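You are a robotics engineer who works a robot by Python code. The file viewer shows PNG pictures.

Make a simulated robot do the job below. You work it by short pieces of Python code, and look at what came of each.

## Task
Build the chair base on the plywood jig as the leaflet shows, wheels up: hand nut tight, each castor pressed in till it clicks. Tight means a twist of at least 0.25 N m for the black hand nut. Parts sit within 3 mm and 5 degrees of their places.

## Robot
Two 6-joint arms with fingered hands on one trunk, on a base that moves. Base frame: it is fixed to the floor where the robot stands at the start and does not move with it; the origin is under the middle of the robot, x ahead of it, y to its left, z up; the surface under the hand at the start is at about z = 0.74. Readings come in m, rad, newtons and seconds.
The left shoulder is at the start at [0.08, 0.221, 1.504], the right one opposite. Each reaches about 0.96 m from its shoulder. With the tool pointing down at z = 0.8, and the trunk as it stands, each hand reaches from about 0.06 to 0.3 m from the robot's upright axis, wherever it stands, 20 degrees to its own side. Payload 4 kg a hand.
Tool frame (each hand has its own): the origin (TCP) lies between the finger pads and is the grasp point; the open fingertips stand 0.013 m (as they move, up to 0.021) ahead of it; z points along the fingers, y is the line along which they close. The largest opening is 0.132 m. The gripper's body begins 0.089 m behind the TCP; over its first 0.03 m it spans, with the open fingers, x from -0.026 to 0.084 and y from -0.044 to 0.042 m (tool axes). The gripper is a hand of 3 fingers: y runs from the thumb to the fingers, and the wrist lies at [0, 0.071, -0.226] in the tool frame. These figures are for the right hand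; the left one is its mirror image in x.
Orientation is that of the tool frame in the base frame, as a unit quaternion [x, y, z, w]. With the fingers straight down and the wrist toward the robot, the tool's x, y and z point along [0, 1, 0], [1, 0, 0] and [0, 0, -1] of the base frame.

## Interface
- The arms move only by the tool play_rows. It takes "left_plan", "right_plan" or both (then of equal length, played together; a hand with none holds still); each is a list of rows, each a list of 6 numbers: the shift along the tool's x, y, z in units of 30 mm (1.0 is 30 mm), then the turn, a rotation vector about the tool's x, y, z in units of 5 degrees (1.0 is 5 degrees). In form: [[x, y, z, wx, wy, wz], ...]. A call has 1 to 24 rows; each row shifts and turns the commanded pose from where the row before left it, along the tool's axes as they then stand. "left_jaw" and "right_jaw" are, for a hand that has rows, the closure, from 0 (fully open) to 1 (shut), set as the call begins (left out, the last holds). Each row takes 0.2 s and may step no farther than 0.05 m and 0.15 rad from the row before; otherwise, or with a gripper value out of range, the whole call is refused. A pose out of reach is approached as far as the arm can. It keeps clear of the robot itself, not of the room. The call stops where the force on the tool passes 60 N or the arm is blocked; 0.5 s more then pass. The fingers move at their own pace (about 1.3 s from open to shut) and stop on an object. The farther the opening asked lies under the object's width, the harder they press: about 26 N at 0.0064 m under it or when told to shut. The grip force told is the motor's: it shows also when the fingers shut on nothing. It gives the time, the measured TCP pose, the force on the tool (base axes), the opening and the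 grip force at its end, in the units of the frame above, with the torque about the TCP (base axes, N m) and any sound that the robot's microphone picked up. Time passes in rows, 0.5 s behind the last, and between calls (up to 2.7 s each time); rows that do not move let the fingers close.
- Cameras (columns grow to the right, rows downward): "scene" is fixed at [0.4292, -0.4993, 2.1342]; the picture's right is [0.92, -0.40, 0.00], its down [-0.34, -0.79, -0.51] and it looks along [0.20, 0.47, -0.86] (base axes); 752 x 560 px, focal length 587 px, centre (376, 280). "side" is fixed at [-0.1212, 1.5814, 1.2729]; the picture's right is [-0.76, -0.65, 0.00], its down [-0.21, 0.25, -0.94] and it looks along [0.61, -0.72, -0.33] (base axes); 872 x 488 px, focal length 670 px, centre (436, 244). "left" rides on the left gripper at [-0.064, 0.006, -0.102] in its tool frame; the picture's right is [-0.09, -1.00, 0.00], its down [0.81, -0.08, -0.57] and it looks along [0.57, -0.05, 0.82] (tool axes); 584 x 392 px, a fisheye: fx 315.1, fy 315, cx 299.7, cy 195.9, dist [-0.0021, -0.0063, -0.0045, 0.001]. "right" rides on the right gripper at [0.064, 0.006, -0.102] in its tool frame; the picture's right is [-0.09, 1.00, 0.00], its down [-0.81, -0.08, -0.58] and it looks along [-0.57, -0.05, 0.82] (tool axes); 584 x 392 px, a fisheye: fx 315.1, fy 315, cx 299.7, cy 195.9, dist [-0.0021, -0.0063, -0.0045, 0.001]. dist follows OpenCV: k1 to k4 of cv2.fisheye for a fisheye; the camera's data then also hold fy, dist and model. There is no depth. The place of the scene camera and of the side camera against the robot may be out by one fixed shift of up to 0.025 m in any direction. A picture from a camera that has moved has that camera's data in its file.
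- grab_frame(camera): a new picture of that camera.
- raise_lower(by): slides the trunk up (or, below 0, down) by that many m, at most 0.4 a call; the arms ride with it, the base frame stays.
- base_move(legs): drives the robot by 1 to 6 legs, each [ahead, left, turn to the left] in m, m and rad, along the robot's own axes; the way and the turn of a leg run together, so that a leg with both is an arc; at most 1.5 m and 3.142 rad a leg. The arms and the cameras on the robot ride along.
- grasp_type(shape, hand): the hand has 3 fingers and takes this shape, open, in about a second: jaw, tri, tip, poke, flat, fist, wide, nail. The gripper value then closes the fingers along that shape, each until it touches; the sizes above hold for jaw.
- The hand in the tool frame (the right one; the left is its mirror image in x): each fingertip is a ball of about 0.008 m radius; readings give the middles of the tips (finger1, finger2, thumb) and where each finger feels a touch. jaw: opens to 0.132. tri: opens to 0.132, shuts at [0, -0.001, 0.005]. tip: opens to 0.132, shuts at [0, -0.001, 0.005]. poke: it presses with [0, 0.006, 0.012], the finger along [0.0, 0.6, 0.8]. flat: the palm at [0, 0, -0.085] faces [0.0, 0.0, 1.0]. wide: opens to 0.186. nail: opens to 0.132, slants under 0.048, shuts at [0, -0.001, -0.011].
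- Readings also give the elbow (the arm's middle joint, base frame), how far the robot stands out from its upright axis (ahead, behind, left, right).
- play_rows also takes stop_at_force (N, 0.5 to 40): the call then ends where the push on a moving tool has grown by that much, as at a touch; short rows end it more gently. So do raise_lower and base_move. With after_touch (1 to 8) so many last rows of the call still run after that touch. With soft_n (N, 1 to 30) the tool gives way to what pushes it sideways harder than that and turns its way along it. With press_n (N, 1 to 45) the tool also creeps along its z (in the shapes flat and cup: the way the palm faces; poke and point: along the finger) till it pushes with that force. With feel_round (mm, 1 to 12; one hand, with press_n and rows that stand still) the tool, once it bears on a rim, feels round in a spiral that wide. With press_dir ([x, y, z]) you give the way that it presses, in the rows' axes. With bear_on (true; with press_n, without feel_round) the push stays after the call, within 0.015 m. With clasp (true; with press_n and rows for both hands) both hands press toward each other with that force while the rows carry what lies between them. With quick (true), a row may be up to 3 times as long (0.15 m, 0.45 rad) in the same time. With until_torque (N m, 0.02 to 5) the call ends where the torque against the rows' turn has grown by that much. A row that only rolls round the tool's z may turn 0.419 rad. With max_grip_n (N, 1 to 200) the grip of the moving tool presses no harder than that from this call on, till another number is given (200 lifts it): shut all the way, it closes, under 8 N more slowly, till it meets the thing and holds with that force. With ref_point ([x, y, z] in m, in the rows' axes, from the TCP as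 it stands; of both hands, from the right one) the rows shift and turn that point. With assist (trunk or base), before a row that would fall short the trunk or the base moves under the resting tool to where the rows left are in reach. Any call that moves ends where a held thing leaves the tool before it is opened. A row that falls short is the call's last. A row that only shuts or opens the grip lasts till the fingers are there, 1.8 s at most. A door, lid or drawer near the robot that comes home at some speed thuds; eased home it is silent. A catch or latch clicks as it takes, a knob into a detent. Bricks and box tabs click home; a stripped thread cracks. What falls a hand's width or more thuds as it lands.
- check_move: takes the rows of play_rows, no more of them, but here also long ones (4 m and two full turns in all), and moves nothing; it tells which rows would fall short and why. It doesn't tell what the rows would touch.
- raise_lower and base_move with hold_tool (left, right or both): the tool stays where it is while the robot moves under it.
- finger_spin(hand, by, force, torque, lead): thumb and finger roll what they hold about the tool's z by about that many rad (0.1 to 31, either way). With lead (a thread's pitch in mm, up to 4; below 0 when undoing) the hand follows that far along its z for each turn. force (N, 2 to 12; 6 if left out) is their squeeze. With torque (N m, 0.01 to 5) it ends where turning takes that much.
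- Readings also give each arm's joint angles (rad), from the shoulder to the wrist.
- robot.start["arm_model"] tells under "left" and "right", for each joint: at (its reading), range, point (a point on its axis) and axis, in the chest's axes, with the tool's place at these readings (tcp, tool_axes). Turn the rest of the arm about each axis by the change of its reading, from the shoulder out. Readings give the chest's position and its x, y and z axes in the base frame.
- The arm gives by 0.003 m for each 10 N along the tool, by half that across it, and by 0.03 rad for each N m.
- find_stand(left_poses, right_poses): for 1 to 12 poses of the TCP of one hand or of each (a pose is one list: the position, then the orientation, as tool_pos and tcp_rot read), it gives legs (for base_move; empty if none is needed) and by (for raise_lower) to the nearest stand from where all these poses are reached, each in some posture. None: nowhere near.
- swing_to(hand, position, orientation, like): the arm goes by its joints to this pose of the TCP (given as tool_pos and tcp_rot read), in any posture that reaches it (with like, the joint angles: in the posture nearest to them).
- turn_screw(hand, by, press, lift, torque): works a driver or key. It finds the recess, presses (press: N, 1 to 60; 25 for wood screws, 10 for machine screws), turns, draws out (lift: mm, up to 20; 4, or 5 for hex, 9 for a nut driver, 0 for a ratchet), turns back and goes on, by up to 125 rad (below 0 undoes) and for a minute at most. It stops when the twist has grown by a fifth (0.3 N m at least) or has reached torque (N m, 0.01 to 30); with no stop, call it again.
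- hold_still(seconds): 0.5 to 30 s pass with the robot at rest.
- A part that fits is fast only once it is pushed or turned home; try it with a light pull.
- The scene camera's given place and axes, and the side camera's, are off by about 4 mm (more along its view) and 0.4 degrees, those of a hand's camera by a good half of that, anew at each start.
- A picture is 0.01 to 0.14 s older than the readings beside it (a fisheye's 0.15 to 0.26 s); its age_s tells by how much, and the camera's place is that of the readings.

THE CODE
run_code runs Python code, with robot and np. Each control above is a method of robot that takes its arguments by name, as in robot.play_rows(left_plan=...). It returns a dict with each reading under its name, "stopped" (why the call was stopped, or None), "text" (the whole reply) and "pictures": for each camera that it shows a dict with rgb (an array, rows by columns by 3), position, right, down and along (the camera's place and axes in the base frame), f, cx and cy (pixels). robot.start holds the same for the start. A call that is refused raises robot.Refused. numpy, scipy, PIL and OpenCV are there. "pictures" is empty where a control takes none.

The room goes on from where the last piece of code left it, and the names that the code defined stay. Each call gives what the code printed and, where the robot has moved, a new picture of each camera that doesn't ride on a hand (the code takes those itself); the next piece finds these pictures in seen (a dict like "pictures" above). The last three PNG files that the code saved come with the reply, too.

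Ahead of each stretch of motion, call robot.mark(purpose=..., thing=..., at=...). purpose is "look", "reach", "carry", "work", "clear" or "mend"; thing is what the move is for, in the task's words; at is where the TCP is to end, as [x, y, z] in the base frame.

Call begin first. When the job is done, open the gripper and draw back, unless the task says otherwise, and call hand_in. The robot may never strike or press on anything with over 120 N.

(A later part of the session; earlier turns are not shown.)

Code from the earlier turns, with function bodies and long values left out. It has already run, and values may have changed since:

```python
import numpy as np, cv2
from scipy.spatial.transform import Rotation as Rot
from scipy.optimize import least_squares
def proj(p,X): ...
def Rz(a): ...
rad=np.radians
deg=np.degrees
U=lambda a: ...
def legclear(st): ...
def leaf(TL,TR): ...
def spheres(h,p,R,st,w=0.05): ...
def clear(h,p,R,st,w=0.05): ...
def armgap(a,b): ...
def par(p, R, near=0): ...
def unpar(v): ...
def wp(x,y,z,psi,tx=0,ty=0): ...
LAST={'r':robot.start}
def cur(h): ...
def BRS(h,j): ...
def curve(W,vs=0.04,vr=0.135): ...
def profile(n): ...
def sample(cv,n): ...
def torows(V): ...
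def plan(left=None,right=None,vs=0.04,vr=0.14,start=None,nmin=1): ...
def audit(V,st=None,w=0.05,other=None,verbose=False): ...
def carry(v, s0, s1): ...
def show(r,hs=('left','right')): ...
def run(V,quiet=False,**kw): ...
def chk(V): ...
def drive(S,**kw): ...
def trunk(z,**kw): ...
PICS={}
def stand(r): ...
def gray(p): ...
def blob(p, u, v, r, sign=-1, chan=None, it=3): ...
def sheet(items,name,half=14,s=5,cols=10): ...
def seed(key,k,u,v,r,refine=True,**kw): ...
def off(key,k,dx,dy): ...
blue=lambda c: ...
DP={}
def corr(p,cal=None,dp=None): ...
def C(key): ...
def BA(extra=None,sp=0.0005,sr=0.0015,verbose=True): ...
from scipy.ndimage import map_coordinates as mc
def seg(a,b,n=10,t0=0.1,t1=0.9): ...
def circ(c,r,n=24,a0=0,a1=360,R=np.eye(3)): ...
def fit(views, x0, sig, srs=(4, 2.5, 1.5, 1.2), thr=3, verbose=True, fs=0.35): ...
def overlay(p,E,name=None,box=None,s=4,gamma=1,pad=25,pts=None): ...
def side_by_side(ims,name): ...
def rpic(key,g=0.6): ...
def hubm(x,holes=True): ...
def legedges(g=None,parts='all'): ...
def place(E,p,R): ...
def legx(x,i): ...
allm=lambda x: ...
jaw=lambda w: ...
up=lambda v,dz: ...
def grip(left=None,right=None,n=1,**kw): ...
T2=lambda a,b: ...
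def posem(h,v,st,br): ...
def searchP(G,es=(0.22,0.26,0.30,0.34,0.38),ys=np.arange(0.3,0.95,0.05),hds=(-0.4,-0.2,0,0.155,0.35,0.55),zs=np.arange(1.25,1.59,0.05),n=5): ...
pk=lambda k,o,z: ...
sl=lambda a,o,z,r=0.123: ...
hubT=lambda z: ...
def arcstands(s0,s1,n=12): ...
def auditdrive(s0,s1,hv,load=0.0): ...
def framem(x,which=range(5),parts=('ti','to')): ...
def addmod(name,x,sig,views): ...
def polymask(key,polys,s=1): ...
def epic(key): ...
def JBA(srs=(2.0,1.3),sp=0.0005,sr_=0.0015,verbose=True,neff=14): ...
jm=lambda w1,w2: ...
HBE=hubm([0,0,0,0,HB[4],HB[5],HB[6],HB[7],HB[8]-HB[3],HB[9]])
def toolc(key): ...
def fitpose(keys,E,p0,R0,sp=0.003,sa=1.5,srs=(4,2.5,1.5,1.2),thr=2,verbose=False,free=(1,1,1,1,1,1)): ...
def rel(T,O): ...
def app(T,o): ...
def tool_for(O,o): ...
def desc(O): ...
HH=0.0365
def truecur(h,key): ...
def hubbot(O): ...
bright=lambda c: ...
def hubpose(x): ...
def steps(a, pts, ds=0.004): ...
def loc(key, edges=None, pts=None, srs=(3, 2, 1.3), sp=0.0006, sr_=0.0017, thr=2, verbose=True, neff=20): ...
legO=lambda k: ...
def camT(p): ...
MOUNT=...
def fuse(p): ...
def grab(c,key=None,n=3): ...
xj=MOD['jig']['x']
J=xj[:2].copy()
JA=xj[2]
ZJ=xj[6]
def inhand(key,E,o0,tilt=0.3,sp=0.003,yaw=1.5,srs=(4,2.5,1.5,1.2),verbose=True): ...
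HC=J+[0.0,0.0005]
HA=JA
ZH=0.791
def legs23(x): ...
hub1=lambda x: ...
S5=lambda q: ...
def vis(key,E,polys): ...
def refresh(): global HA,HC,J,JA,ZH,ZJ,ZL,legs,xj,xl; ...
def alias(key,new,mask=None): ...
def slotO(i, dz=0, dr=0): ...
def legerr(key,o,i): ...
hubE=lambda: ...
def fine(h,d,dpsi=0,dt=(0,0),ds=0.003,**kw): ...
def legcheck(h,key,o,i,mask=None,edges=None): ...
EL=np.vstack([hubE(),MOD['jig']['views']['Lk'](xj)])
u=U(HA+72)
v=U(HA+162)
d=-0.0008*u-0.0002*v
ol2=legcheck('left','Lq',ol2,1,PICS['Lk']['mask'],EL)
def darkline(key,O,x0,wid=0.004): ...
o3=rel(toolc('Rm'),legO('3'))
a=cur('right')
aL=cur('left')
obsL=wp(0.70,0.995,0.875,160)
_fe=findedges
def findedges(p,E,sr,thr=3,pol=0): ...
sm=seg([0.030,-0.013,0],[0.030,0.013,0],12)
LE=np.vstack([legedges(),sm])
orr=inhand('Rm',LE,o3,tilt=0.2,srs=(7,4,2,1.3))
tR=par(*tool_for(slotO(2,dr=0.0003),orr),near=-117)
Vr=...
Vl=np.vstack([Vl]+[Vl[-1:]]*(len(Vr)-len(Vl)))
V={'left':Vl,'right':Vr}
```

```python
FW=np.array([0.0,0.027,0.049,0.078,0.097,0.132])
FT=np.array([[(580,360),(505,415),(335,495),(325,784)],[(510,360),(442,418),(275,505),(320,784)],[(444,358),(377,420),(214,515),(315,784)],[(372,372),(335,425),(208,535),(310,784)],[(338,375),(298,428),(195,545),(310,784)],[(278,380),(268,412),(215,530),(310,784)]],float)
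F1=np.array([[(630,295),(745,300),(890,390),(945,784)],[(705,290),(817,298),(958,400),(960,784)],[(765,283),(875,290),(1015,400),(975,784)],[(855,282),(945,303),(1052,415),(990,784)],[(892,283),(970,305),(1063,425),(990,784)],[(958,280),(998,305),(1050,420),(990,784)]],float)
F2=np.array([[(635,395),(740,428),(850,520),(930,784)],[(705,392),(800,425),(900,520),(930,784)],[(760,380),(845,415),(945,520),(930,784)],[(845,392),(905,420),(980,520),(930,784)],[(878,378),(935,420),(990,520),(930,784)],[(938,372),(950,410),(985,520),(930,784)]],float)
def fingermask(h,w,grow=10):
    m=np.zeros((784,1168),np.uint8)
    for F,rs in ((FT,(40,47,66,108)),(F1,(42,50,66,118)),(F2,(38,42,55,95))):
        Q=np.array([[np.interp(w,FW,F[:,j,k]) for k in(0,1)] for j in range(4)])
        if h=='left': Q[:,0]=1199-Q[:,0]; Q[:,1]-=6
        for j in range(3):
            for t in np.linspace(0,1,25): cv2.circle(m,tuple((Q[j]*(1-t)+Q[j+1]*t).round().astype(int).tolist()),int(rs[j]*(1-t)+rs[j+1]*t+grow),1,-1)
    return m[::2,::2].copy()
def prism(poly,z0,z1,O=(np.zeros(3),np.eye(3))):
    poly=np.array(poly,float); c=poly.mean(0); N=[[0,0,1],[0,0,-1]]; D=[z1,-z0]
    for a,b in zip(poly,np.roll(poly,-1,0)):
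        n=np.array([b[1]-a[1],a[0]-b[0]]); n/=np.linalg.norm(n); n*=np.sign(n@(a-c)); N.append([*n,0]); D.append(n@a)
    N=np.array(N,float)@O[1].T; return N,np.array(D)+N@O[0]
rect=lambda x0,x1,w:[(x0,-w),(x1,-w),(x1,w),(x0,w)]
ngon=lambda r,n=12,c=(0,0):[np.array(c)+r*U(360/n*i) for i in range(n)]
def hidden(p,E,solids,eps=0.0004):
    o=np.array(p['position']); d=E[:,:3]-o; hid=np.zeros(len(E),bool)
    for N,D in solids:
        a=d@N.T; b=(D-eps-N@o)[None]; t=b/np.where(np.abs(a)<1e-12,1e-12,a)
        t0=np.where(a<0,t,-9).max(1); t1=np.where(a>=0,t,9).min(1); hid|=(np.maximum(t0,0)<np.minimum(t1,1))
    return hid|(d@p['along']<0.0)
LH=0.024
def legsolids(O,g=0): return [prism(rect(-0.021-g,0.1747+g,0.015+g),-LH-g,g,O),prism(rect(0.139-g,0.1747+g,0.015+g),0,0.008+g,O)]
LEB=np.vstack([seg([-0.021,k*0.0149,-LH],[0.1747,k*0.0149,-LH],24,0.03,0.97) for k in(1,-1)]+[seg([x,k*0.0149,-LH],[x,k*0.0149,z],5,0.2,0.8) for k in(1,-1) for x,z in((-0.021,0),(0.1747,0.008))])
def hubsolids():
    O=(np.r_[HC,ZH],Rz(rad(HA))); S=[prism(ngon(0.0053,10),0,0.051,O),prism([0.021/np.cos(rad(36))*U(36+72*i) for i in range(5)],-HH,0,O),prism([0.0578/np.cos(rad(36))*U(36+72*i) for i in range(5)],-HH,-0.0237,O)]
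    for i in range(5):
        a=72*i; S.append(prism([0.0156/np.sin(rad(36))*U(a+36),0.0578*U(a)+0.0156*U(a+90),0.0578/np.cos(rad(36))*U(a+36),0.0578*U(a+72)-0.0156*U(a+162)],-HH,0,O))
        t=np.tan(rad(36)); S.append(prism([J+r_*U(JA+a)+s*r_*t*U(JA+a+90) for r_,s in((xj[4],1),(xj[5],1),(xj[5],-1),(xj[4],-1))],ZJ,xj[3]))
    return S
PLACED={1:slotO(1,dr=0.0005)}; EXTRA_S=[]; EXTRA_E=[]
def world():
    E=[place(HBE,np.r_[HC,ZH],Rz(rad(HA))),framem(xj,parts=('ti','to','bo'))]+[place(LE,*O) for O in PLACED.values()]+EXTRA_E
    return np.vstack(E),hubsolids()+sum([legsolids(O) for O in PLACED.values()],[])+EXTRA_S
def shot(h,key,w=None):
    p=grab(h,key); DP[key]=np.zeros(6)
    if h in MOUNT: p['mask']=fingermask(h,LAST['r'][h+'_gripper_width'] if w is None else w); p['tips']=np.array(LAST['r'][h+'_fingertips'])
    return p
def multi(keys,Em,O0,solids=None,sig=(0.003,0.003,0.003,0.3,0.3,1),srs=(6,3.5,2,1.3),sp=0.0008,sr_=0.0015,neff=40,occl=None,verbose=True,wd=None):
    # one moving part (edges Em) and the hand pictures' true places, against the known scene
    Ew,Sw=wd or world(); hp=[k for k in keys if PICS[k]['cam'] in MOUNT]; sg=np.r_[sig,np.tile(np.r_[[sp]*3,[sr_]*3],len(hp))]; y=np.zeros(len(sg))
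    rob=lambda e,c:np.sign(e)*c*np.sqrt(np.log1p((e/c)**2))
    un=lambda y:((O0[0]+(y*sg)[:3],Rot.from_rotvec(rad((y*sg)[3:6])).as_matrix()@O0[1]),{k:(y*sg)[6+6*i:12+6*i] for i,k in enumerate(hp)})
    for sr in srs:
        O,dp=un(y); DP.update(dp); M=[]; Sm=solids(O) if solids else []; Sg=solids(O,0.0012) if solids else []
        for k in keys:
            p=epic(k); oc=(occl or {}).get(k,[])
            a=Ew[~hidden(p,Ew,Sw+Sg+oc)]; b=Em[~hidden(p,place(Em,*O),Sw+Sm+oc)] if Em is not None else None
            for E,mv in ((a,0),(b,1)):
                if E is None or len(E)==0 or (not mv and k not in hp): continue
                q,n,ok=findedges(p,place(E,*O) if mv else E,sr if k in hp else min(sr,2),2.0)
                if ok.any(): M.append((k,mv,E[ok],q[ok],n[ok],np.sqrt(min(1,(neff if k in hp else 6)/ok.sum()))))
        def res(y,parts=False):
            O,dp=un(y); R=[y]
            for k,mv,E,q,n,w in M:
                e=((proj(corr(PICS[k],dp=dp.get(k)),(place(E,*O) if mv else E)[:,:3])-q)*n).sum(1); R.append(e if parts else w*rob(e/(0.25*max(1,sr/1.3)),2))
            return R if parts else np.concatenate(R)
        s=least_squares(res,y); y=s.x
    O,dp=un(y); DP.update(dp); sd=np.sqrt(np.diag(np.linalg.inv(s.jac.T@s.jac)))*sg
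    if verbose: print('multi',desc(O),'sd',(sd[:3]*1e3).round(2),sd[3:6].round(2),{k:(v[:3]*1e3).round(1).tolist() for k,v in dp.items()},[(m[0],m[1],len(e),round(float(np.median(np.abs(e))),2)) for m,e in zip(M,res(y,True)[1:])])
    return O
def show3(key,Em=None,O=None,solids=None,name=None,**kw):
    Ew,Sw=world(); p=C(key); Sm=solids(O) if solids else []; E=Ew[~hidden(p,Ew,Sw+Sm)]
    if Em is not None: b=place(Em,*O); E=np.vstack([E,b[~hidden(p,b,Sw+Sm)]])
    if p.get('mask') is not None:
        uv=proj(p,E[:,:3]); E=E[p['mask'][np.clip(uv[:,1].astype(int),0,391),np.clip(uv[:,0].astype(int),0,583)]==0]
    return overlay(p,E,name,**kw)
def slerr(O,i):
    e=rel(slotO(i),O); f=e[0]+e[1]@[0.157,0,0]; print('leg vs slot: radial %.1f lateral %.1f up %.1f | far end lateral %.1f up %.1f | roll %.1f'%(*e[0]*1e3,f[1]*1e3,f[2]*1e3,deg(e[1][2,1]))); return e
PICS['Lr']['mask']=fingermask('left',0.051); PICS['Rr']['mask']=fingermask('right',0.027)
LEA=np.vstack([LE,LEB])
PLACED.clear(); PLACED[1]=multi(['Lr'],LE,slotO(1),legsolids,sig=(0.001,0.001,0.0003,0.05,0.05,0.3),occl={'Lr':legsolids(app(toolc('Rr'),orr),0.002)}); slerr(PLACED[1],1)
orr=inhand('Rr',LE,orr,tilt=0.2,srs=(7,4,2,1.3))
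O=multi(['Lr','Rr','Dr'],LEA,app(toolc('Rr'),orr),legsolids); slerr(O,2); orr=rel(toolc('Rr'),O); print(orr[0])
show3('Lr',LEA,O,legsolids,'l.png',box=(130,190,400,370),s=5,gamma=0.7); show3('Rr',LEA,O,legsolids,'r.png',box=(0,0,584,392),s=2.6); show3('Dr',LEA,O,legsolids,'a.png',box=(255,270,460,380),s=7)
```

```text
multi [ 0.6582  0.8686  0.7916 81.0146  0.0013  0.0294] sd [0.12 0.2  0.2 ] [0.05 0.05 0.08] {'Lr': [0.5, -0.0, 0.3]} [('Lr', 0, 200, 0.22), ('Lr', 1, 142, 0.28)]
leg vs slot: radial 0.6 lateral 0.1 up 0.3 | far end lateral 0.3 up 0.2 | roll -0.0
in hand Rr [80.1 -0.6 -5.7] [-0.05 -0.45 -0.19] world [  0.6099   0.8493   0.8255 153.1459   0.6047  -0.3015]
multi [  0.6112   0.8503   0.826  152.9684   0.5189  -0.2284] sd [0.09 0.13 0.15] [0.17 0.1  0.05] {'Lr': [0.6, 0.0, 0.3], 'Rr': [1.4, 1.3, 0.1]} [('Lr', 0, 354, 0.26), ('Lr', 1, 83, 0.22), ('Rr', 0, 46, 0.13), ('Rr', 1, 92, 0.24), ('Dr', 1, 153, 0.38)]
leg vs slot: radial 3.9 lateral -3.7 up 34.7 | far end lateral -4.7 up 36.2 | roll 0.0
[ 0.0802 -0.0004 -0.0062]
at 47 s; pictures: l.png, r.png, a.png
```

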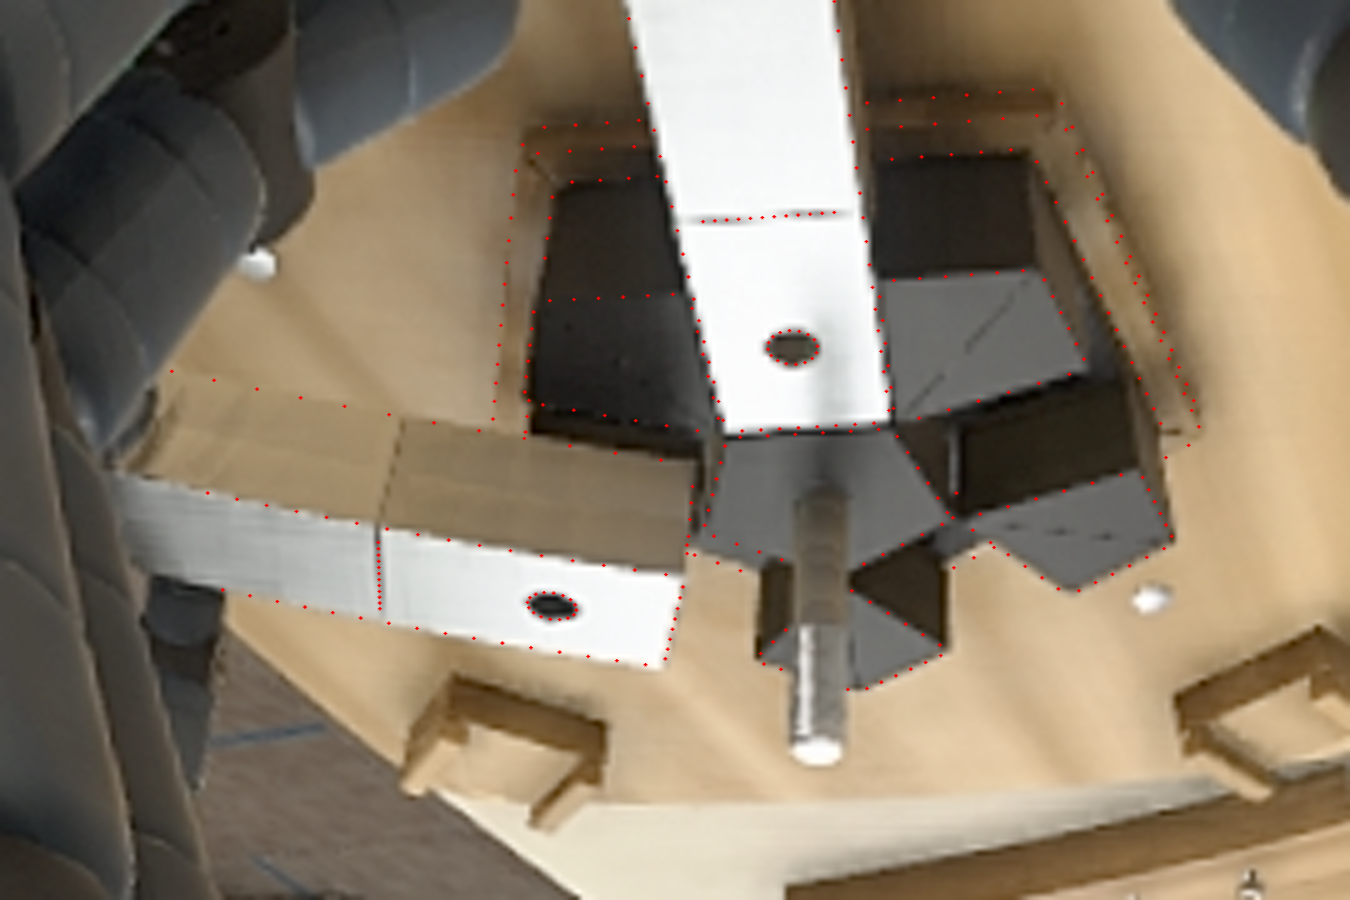

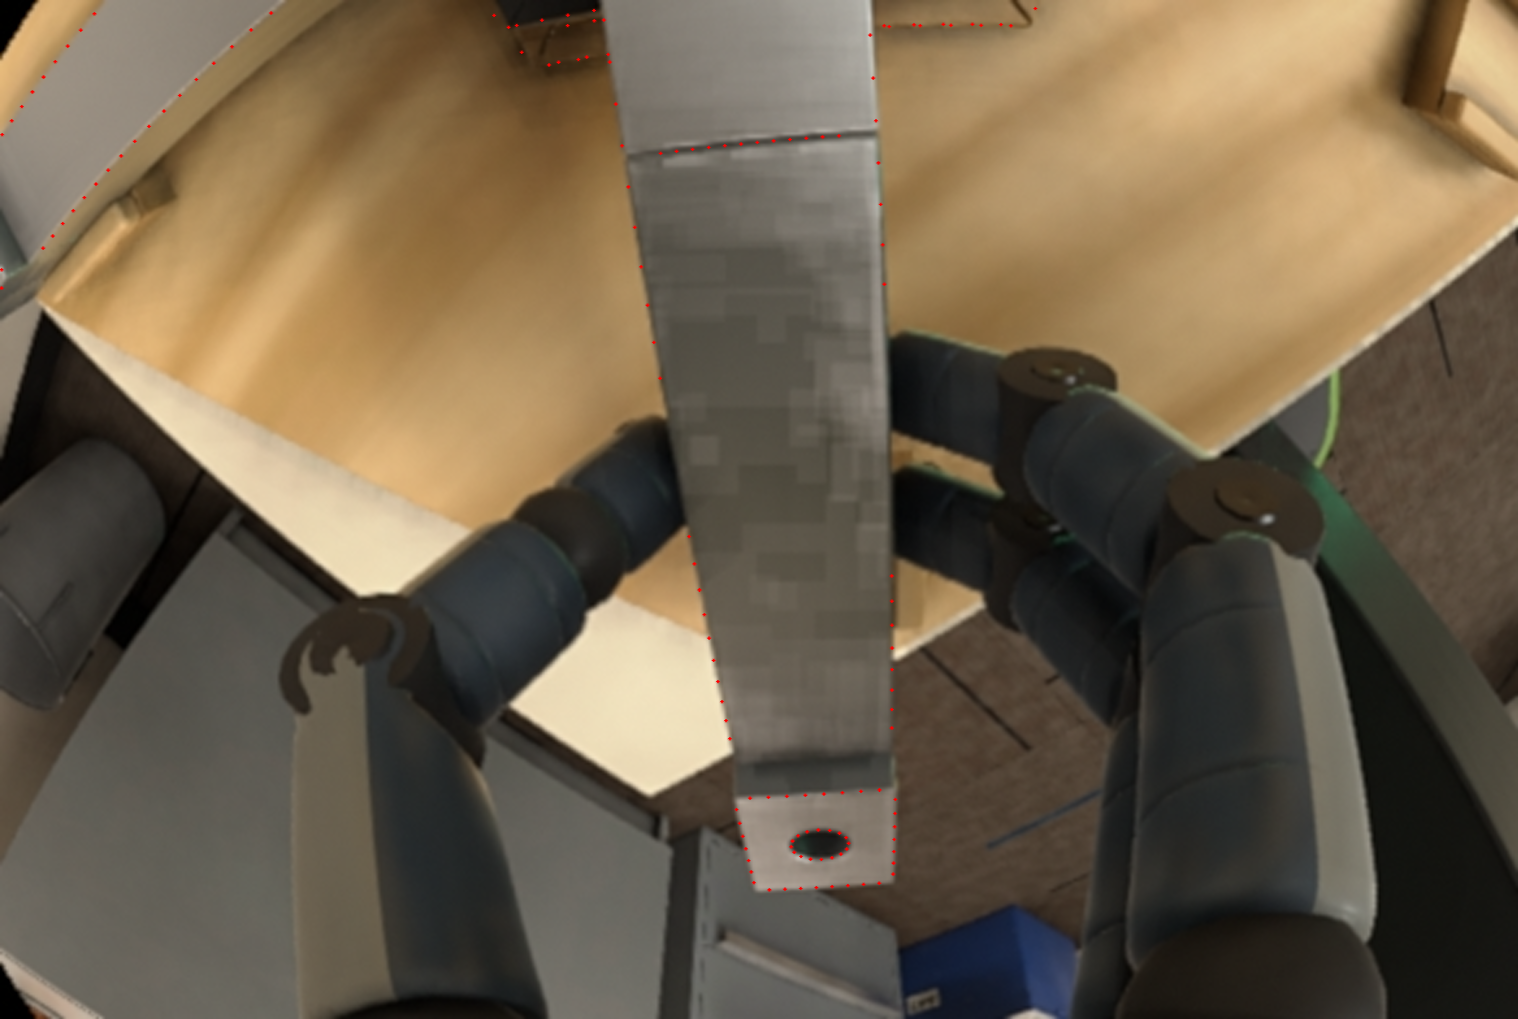

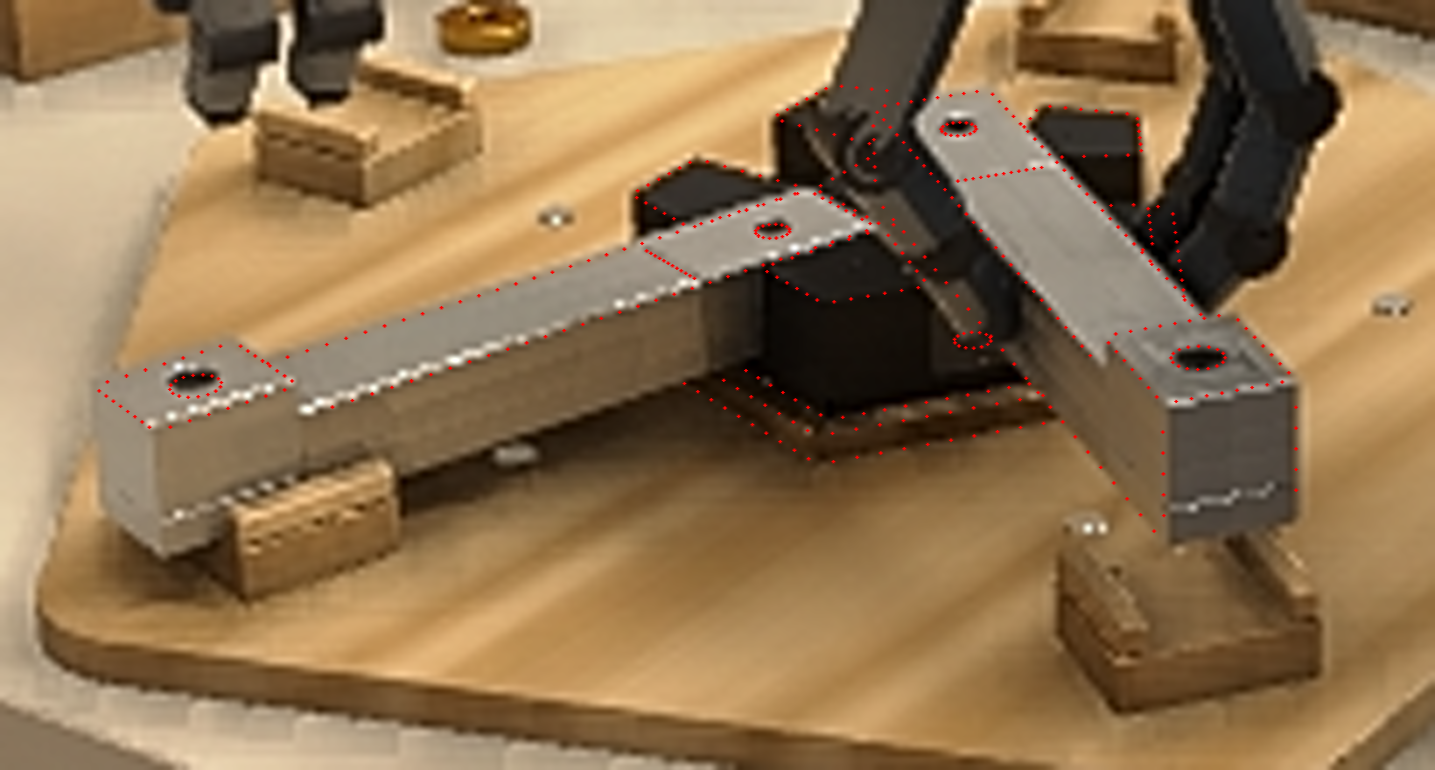

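```python
HELD={}
def correct(h,key,Otarget,dz,o,lead=0.4,ds=0.004,**kw):
    # from the true pose in picture key: shift over the target in the first part of the way down, end dz above it
    a=truecur(h,key); t=up(par(*tool_for(Otarget,o),near=a[3]),dz); m=t.copy(); m[2]=a[2]+(t[2]-a[2])*lead
    return run({h:steps(a,[m,t] if lead<1 else [t],ds)},**kw)
def legmeas(h,tag,i,o,watch=('left','right','side'),**kw):
    keys=[]
    for c in watch: shot(c,c[0].upper()+'_'+tag if c!='side' else 'D_'+tag); keys.append(c[0].upper()+'_'+tag if c!='side' else 'D_'+tag)
    k=h[0].upper()+'_'+tag
    O=multi(keys,LEA,app(toolc(k),o),legsolids,**kw); slerr(O,i); return k,O,rel(toolc(k),O)
r=correct('right','Rr',slotO(2,dr=0.0003),0.026,orr,ds=0.008)
k,O,orr=legmeas('right','s',2,orr); print(orr[0])
```

```text
right [   0.5393    0.8796    0.8105 -116.3499    0.8733   -0.7927] F [0.0, 0.0, -1.6] T [0.01, 0.03, 0.0] w 0.0266 g 25.4
  stand [ 0.1486  0.7229 -0.1974  1.4497] t 47.5 ["right joints allow a turn about the tool's z of: [0.175, -2.443]", 'right_touch: [[0.0122, 0.0135, 0.0047], [-0.0123, 0.0139, 0.0041], [-0.0002, -0.0158, 0.0036]]']
Traceback (most recent call last):
  File "code49", line 52, in multi
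    p=epic(k); oc=(occl or {}).get(k,[])
  File "code27", line 9, in epic
    p=C(key); p['lin']=(255*(p['rgb']/255.)**0.8).astype(np.float32); return p
  File "code16", line 33, in C
    def C(key): return corr(PICS[key],dp=DP.get(key))
                       ~~~~^^^^^^^^^^^^^^^^^^^^^^^^^^
  File "code16", line 31, in corr
    c=p['tool'][0]; Q=Rot.from_rotvec(dp[3:]).as_matrix(); pos=c+Q@(pos-c)+dp[:3]; A=Q@A
      ~^^^^^^^^
KeyError: 'tool'
at 48 s; pictures: scene, side
```

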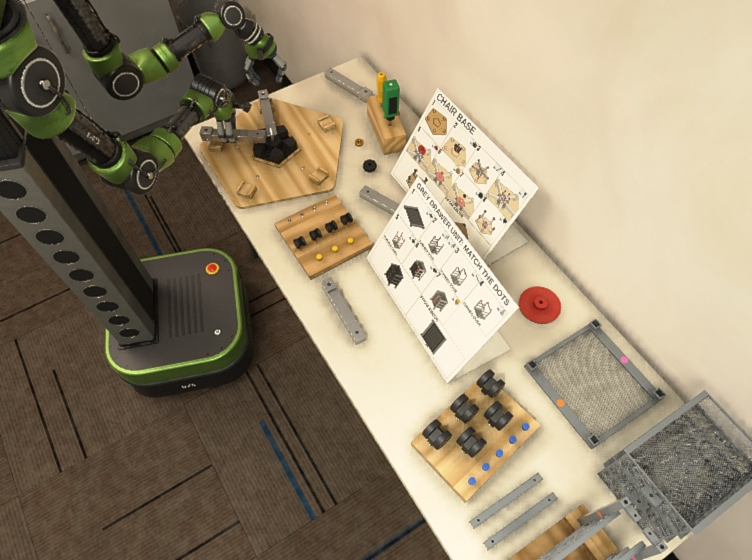

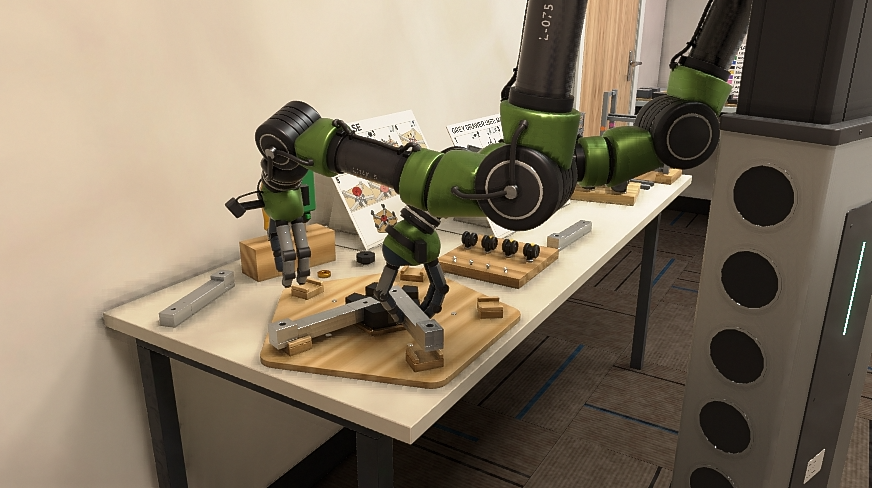

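```python
def C(key): return corr(PICS[key],dp=DP.get(key) if PICS[key]['cam'] in MOUNT else None)
k,O,orr=legmeas('right','s',2,orr); print(orr[0]); print(truecur('right',k))
```

```text
multi [  0.612    0.8449   0.8214 153.3878  -0.5193   0.2088] sd [0.09 0.11 0.14] [0.18 0.1  0.05] {'L_s': [0.1, -0.8, 0.8], 'R_s': [0.9, 1.6, 1.9]} [('L_s', 0, 348, 0.28), ('L_s', 1, 87, 0.25), ('R_s', 0, 55, 0.26), ('R_s', 1, 93, 0.26), ('D_s', 1, 158, 0.42)]
leg vs slot: radial 0.8 lateral 0.7 up 30.1 | far end lateral 0.9 up 28.6 | roll -0.0
[ 0.0804 -0.0001 -0.0073]
[   0.5401    0.8804    0.8127 -116.3694    0.6748   -0.8169]
at 48 s; pictures: none, as the robot has not moved
```

```python
def legfix(h,O,i,dz,gain=1.0,pgain=0.6,dr=0.0003,ds=0.004,lead=0.4,**kw):
    # turn the measured error of the leg into a shift of the hand
    e=rel(slotO(i,dr=dr),O); R=slotO(i)[1]; mid=e[0]+e[1]@[0.08,0,0]; a=cur(h)
    yaw=-deg(np.arctan2(e[1][1,0],e[1][0,0]))*gain; d=-gain*(R@[mid[0],mid[1],0]); d[2]=dz-e[0][2]
    t=pgain*deg(O[1][:2,2])
    b=a+np.r_[d,yaw,t]; m=b.copy(); m[2]=a[2]+lead*d[2]; print('shift',(d*1e3).round(1),round(yaw,2),t.round(2))
    return run({h:steps(a,[m,b],ds)},**kw)
r=legfix('right',O,2,0.026,gain=0.8)
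k,O,orr=legmeas('right','t',2,orr); print(orr[0]); print(truecur('right',k))
```

```text
shift [ 57.8 -28.3  -4.1] -0.04 [-0.31  0.13]
right [   0.5873    0.8532    0.806  -116.1267   -0.0259   -0.1116] F [-22.5, 11.2, 3.8] T [0.01, 0.11, 0.02] w 0.0264 g 26.2
  stand [ 0.1449  0.7238 -0.1973  1.4507] t 51.5 ["right joints allow a turn about the tool's z of: [0.175, -1.745]", 'right_touch: [[0.0122, 0.0136, 0.0048], [-0.0111, 0.0138, 0.0048], [0.0, -0.015, 0.0028]]']
multi [  0.6574   0.8192   0.8154 153.3498  -0.2123  -0.0729] sd [0.09 0.08 0.14] [0.17 0.11 0.05] {'L_t': [-0.4, -0.0, -0.5], 'R_t': [-1.9, 2.3, 0.4]} [('L_t', 0, 305, 0.43), ('L_t', 1, 77, 0.27), ('R_t', 0, 122, 0.47), ('R_t', 1, 58, 0.38), ('D_t', 1, 133, 0.46)]
leg vs slot: radial -51.4 lateral 3.3 up 24.1 | far end lateral 3.4 up 23.7 | roll -0.2
[ 0.0795  0.0005 -0.0099]
[   0.5863    0.8549    0.8058 -116.3115   -0.2224   -0.1093]
at 51 s; pictures: scene, side
```

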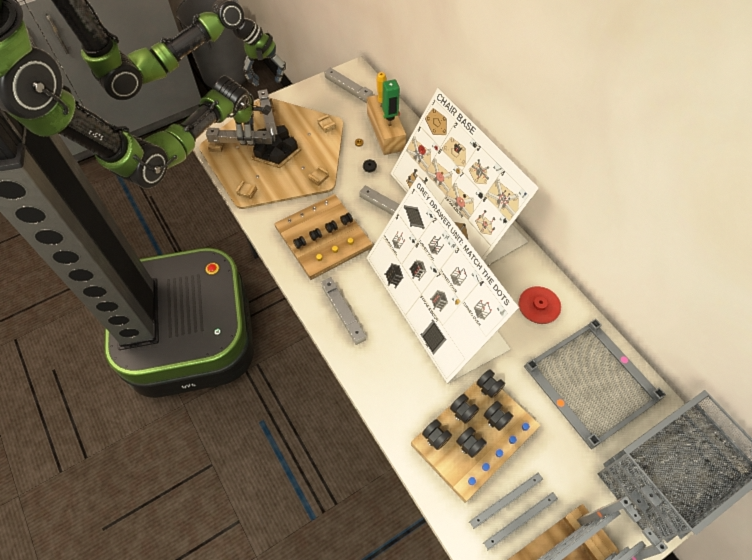

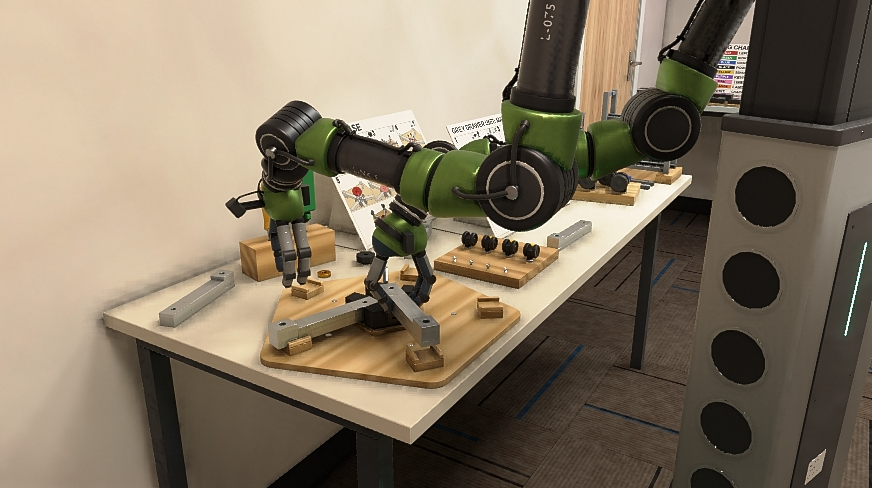

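```python
DP['L_t']=np.zeros(6); DP['R_t']=np.zeros(6)
show3('L_t',name='l.png',box=(130,190,400,370),s=5,gamma=0.7); overlay(C('R_t'),None,'r.png',box=(0,0,584,392),s=2.2); show3('D_t',name='a.png',box=(255,250,460,380),s=7)
```

```text
at 51 s; pictures: l.png, r.png, a.png
```

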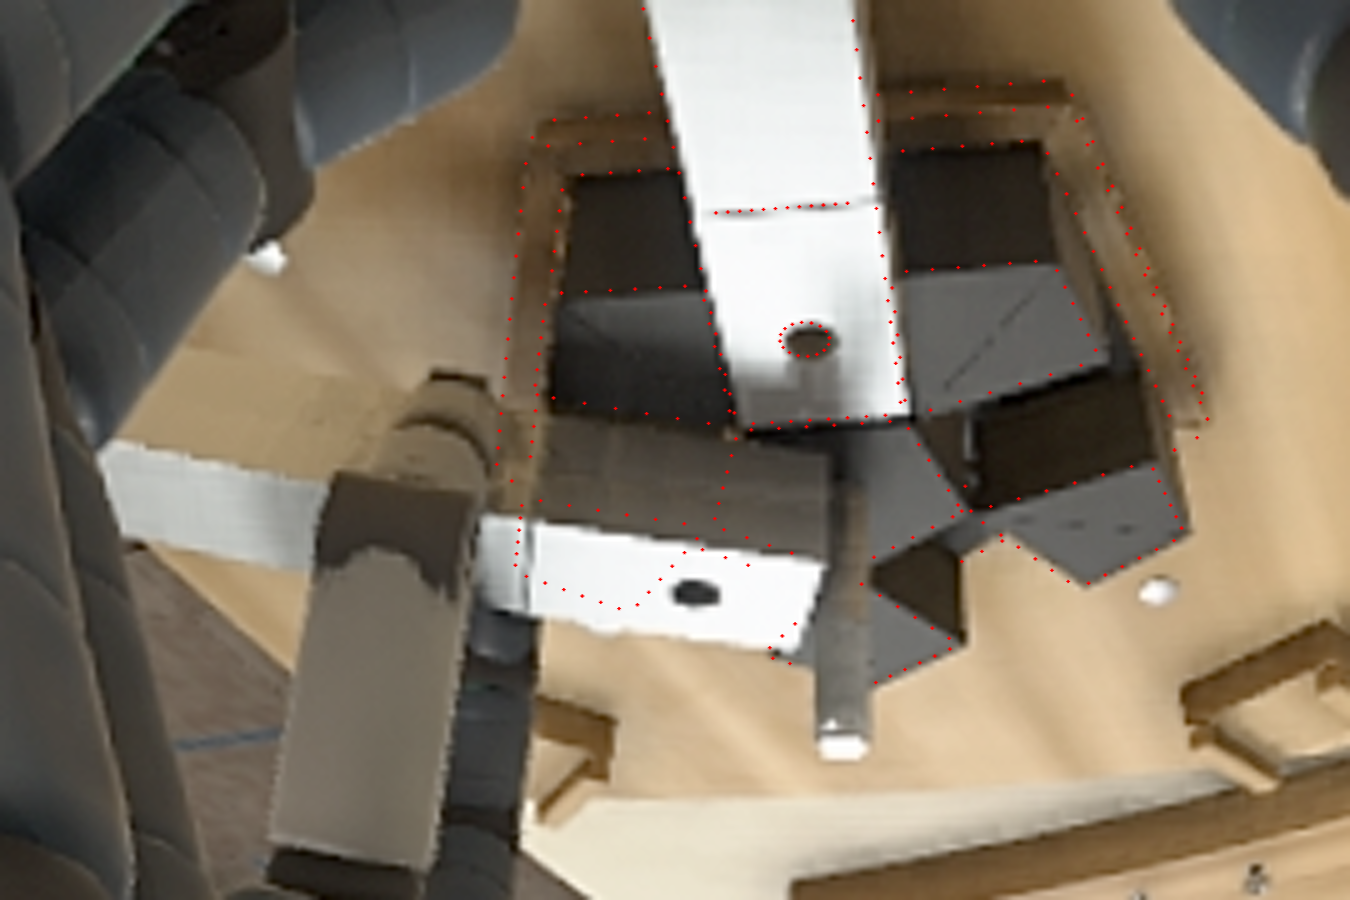

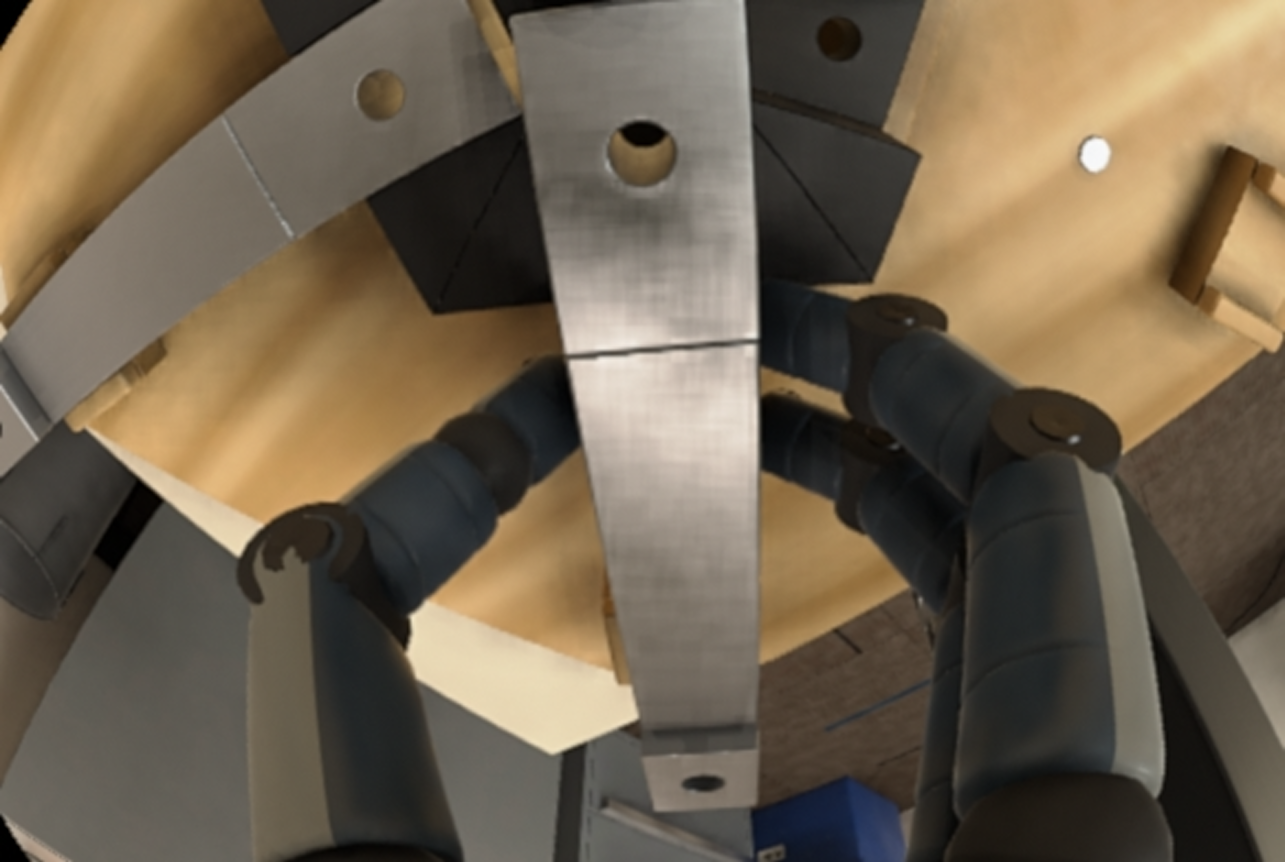

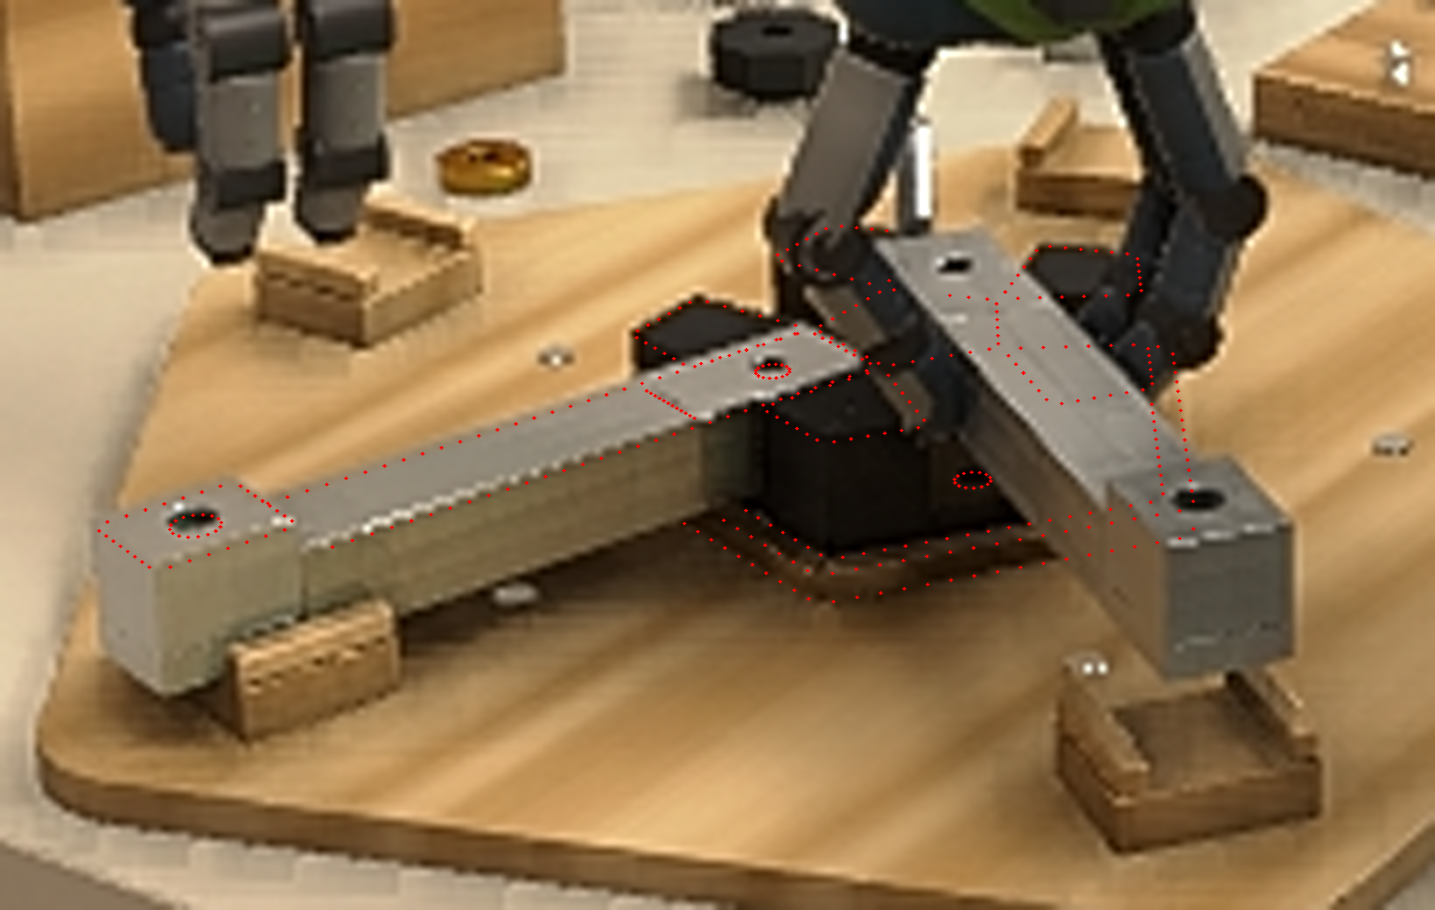

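```python
o0=(np.array([0.044,-0.0003,-0.0065]),orr[1])
orr=inhand('R_t',LE,o0,tilt=1.0,sp=0.005,srs=(10,6,3,1.5))
overlay(C('R_t'),place(LE,*app(toolc('R_t'),orr)),'r.png',box=(150,0,450,392),s=2.5)
cmd=truecur('right','R_s')+np.r_[0.0578,-0.0283,-0.0041,-0.04,-0.31,0.13]
t=up(par(*tool_for(slotO(2,dr=0.0005),orr),near=-117),0.029); print(cmd,t,t-cmd)
def legfix(h,O,i,dz,o,gain=1.0,pgain=0.6,dr=0.0003,ds=0.004,lead=0.4,lim=0.008,**kw):
    # turn the measured error of the leg into a shift of the hand
    xg=(-o[1].T@o[0])[0]; S=slotO(i,dr=dr); e=rel(S,O); mid=e[0]+e[1]@[xg,0,0]-[xg,0,0]; a=cur(h)
    yaw=-deg(np.arctan2(e[1][1,0],e[1][0,0]))*gain; d=-gain*(S[1]@[mid[0],mid[1],0]); d[2]=dz-e[0][2]; t=pgain*deg(O[1][:2,2])
    print('shift',(d*1e3).round(1),round(yaw,2),t.round(2)); assert np.hypot(*d[:2])<lim and abs(d[2])<0.04 and abs(yaw)<3 and np.abs(t).max()<3
    b=a+np.r_[d,yaw,t]; m=b.copy(); m[2]=a[2]+lead*d[2]
    return run({h:steps(a,[m,b],ds)},**kw)
```

```text
in hand R_t [ 46.5   0.3 -11.1] [ 0.54 -0.16  0.22] world [  0.6299   0.8319   0.8166 153.7337  -0.0399   0.389 ]
[   0.5979    0.8521    0.8086 -116.4094    0.3648   -0.6869] [   0.5711    0.8665    0.8093 -116.5492   -0.0488    0.2242] [-0.0268  0.0144  0.0007 -0.1398 -0.4136  0.9111]
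at 51 s; pictures: r.png
```

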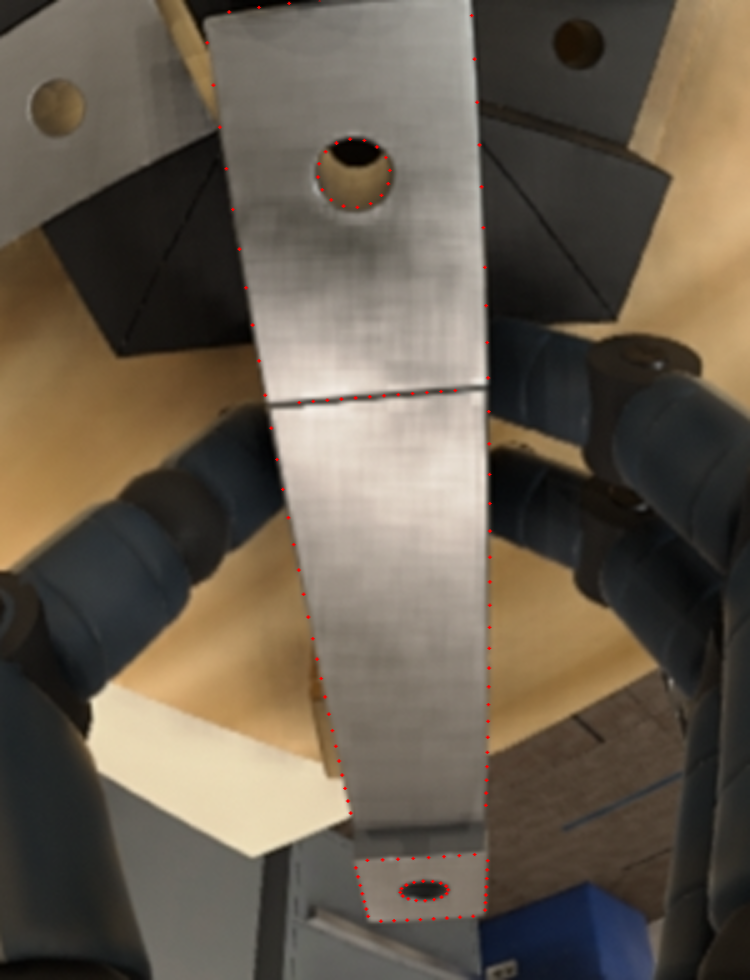

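```python
robot.mark(purpose='mend',thing='second leg, pushed too far in',at=t[:3].tolist())
a=cur('right'); r=run({'right':steps(a,[a+[-0.0268,0.0144,0.001,-0.1,-0.25,0.5]],0.008)})
for c,k in (('left','L_u'),('right','R_u'),('side','D_u')): shot(c,k)
def rehub(keys,occl):
    # the hub may sit anywhere within its play: find it against the frame and the screws
    global HC,HA,ZH
    wd=(framem(xj,parts=('ti','to','bo')),[s for s in hubsolids()]+sum([legsolids(O) for O in PLACED.values()],[]))
    O=multi(keys,HBE,(np.r_[HC,ZH],Rz(rad(HA))),None,sig=(0.001,0.001,0.0002,0.02,0.02,0.7),occl=occl,wd=wd,srs=(3,2,1.3))
    HC=O[0][:2].copy(); HA=desc(O)[3]; print('hub - frame',(HC-J)*1e3,HA-JA)
oc=legsolids(app(toolc('R_u'),orr),0.004)
rehub(['L_u','R_u'],{'L_u':oc,'R_u':oc})
PLACED.clear(); PLACED[1]=multi(['L_u','R_u'],LE,slotO(1),legsolids,sig=(0.001,0.001,0.0003,0.05,0.05,0.3),occl={'L_u':oc,'R_u':oc}); slerr(PLACED[1],1)
O=multi(['L_u','R_u','D_u'],LEA,app(toolc('R_u'),orr),legsolids); slerr(O,2); orr=rel(toolc('R_u'),O); print(orr[0])
show3('L_u',LEA,O,legsolids,'l.png',box=(130,190,400,370),s=5,gamma=0.7); show3('R_u',LEA,O,legsolids,'r.png',box=(0,0,584,250),s=2.6,gamma=0.7)
```

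```text
right [   0.5707    0.8626    0.8038 -116.2383    0.4203   -0.2156] F [-0.7, -0.1, -2.4] T [-0.03, -0.04, 0.01] w 0.0264 g 25.3
  stand [ 0.1496  0.7226 -0.1975  1.4496] t 52.8 ["right joints allow a turn about the tool's z of: [0.175, -1.92]", 'right_touch: [[0.0123, 0.0142, 0.005], [-0.012, 0.0143, 0.0046], [-0.0002, -0.0163, 0.0031]]']
multi [0.6521 0.8241 0.7912 8.8149 0.0017 0.0068] sd [0.1  0.15 0.16] [0.02 0.02 0.08] {'L_u': [0.3, -0.4, 1.1], 'R_u': [0.7, 0.1, 1.1]} [('L_u', 0, 95, 0.3), ('L_u', 1, 113, 0.25), ('R_u', 0, 3, 0.07), ('R_u', 1, 29, 0.24)]
hub - frame [ 0.8329 -0.4383] -0.1275165817521451
multi [ 0.6588  0.8685  0.7918 81.1011 -0.0211  0.0081] sd [0.06 0.07 0.1 ] [0.05 0.05 0.05] {'L_u': [0.7, -0.7, 0.9], 'R_u': [0.9, 0.1, 1.4]} [('L_u', 0, 204, 0.23), ('L_u', 1, 142, 0.27), ('R_u', 0, 33, 0.17), ('R_u', 1, 69, 0.23)]
leg vs slot: radial 1.9 lateral 0.4 up 0.4 | far end lateral -0.1 up 0.4 | roll -0.0
multi [  0.6119   0.8415   0.8183 153.7697  -1.6775   1.0733] sd [0.07 0.07 0.11] [0.19 0.12 0.04] {'L_u': [0.8, -0.6, 0.9], 'R_u': [0.8, 0.1, 1.3]} [('L_u', 0, 359, 0.25), ('L_u', 1, 78, 0.33), ('R_u', 0, 112, 0.23), ('R_u', 1, 99, 0.46), ('D_u', 1, 152, 0.39)]
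leg vs slot: radial 0.6 lateral 2.9 up 27.0 | far end lateral 5.0 up 21.5 | roll 0.2
[ 0.0455  0.0004 -0.0126]
at 53 s; pictures: scene, side, l.png, r.png
```

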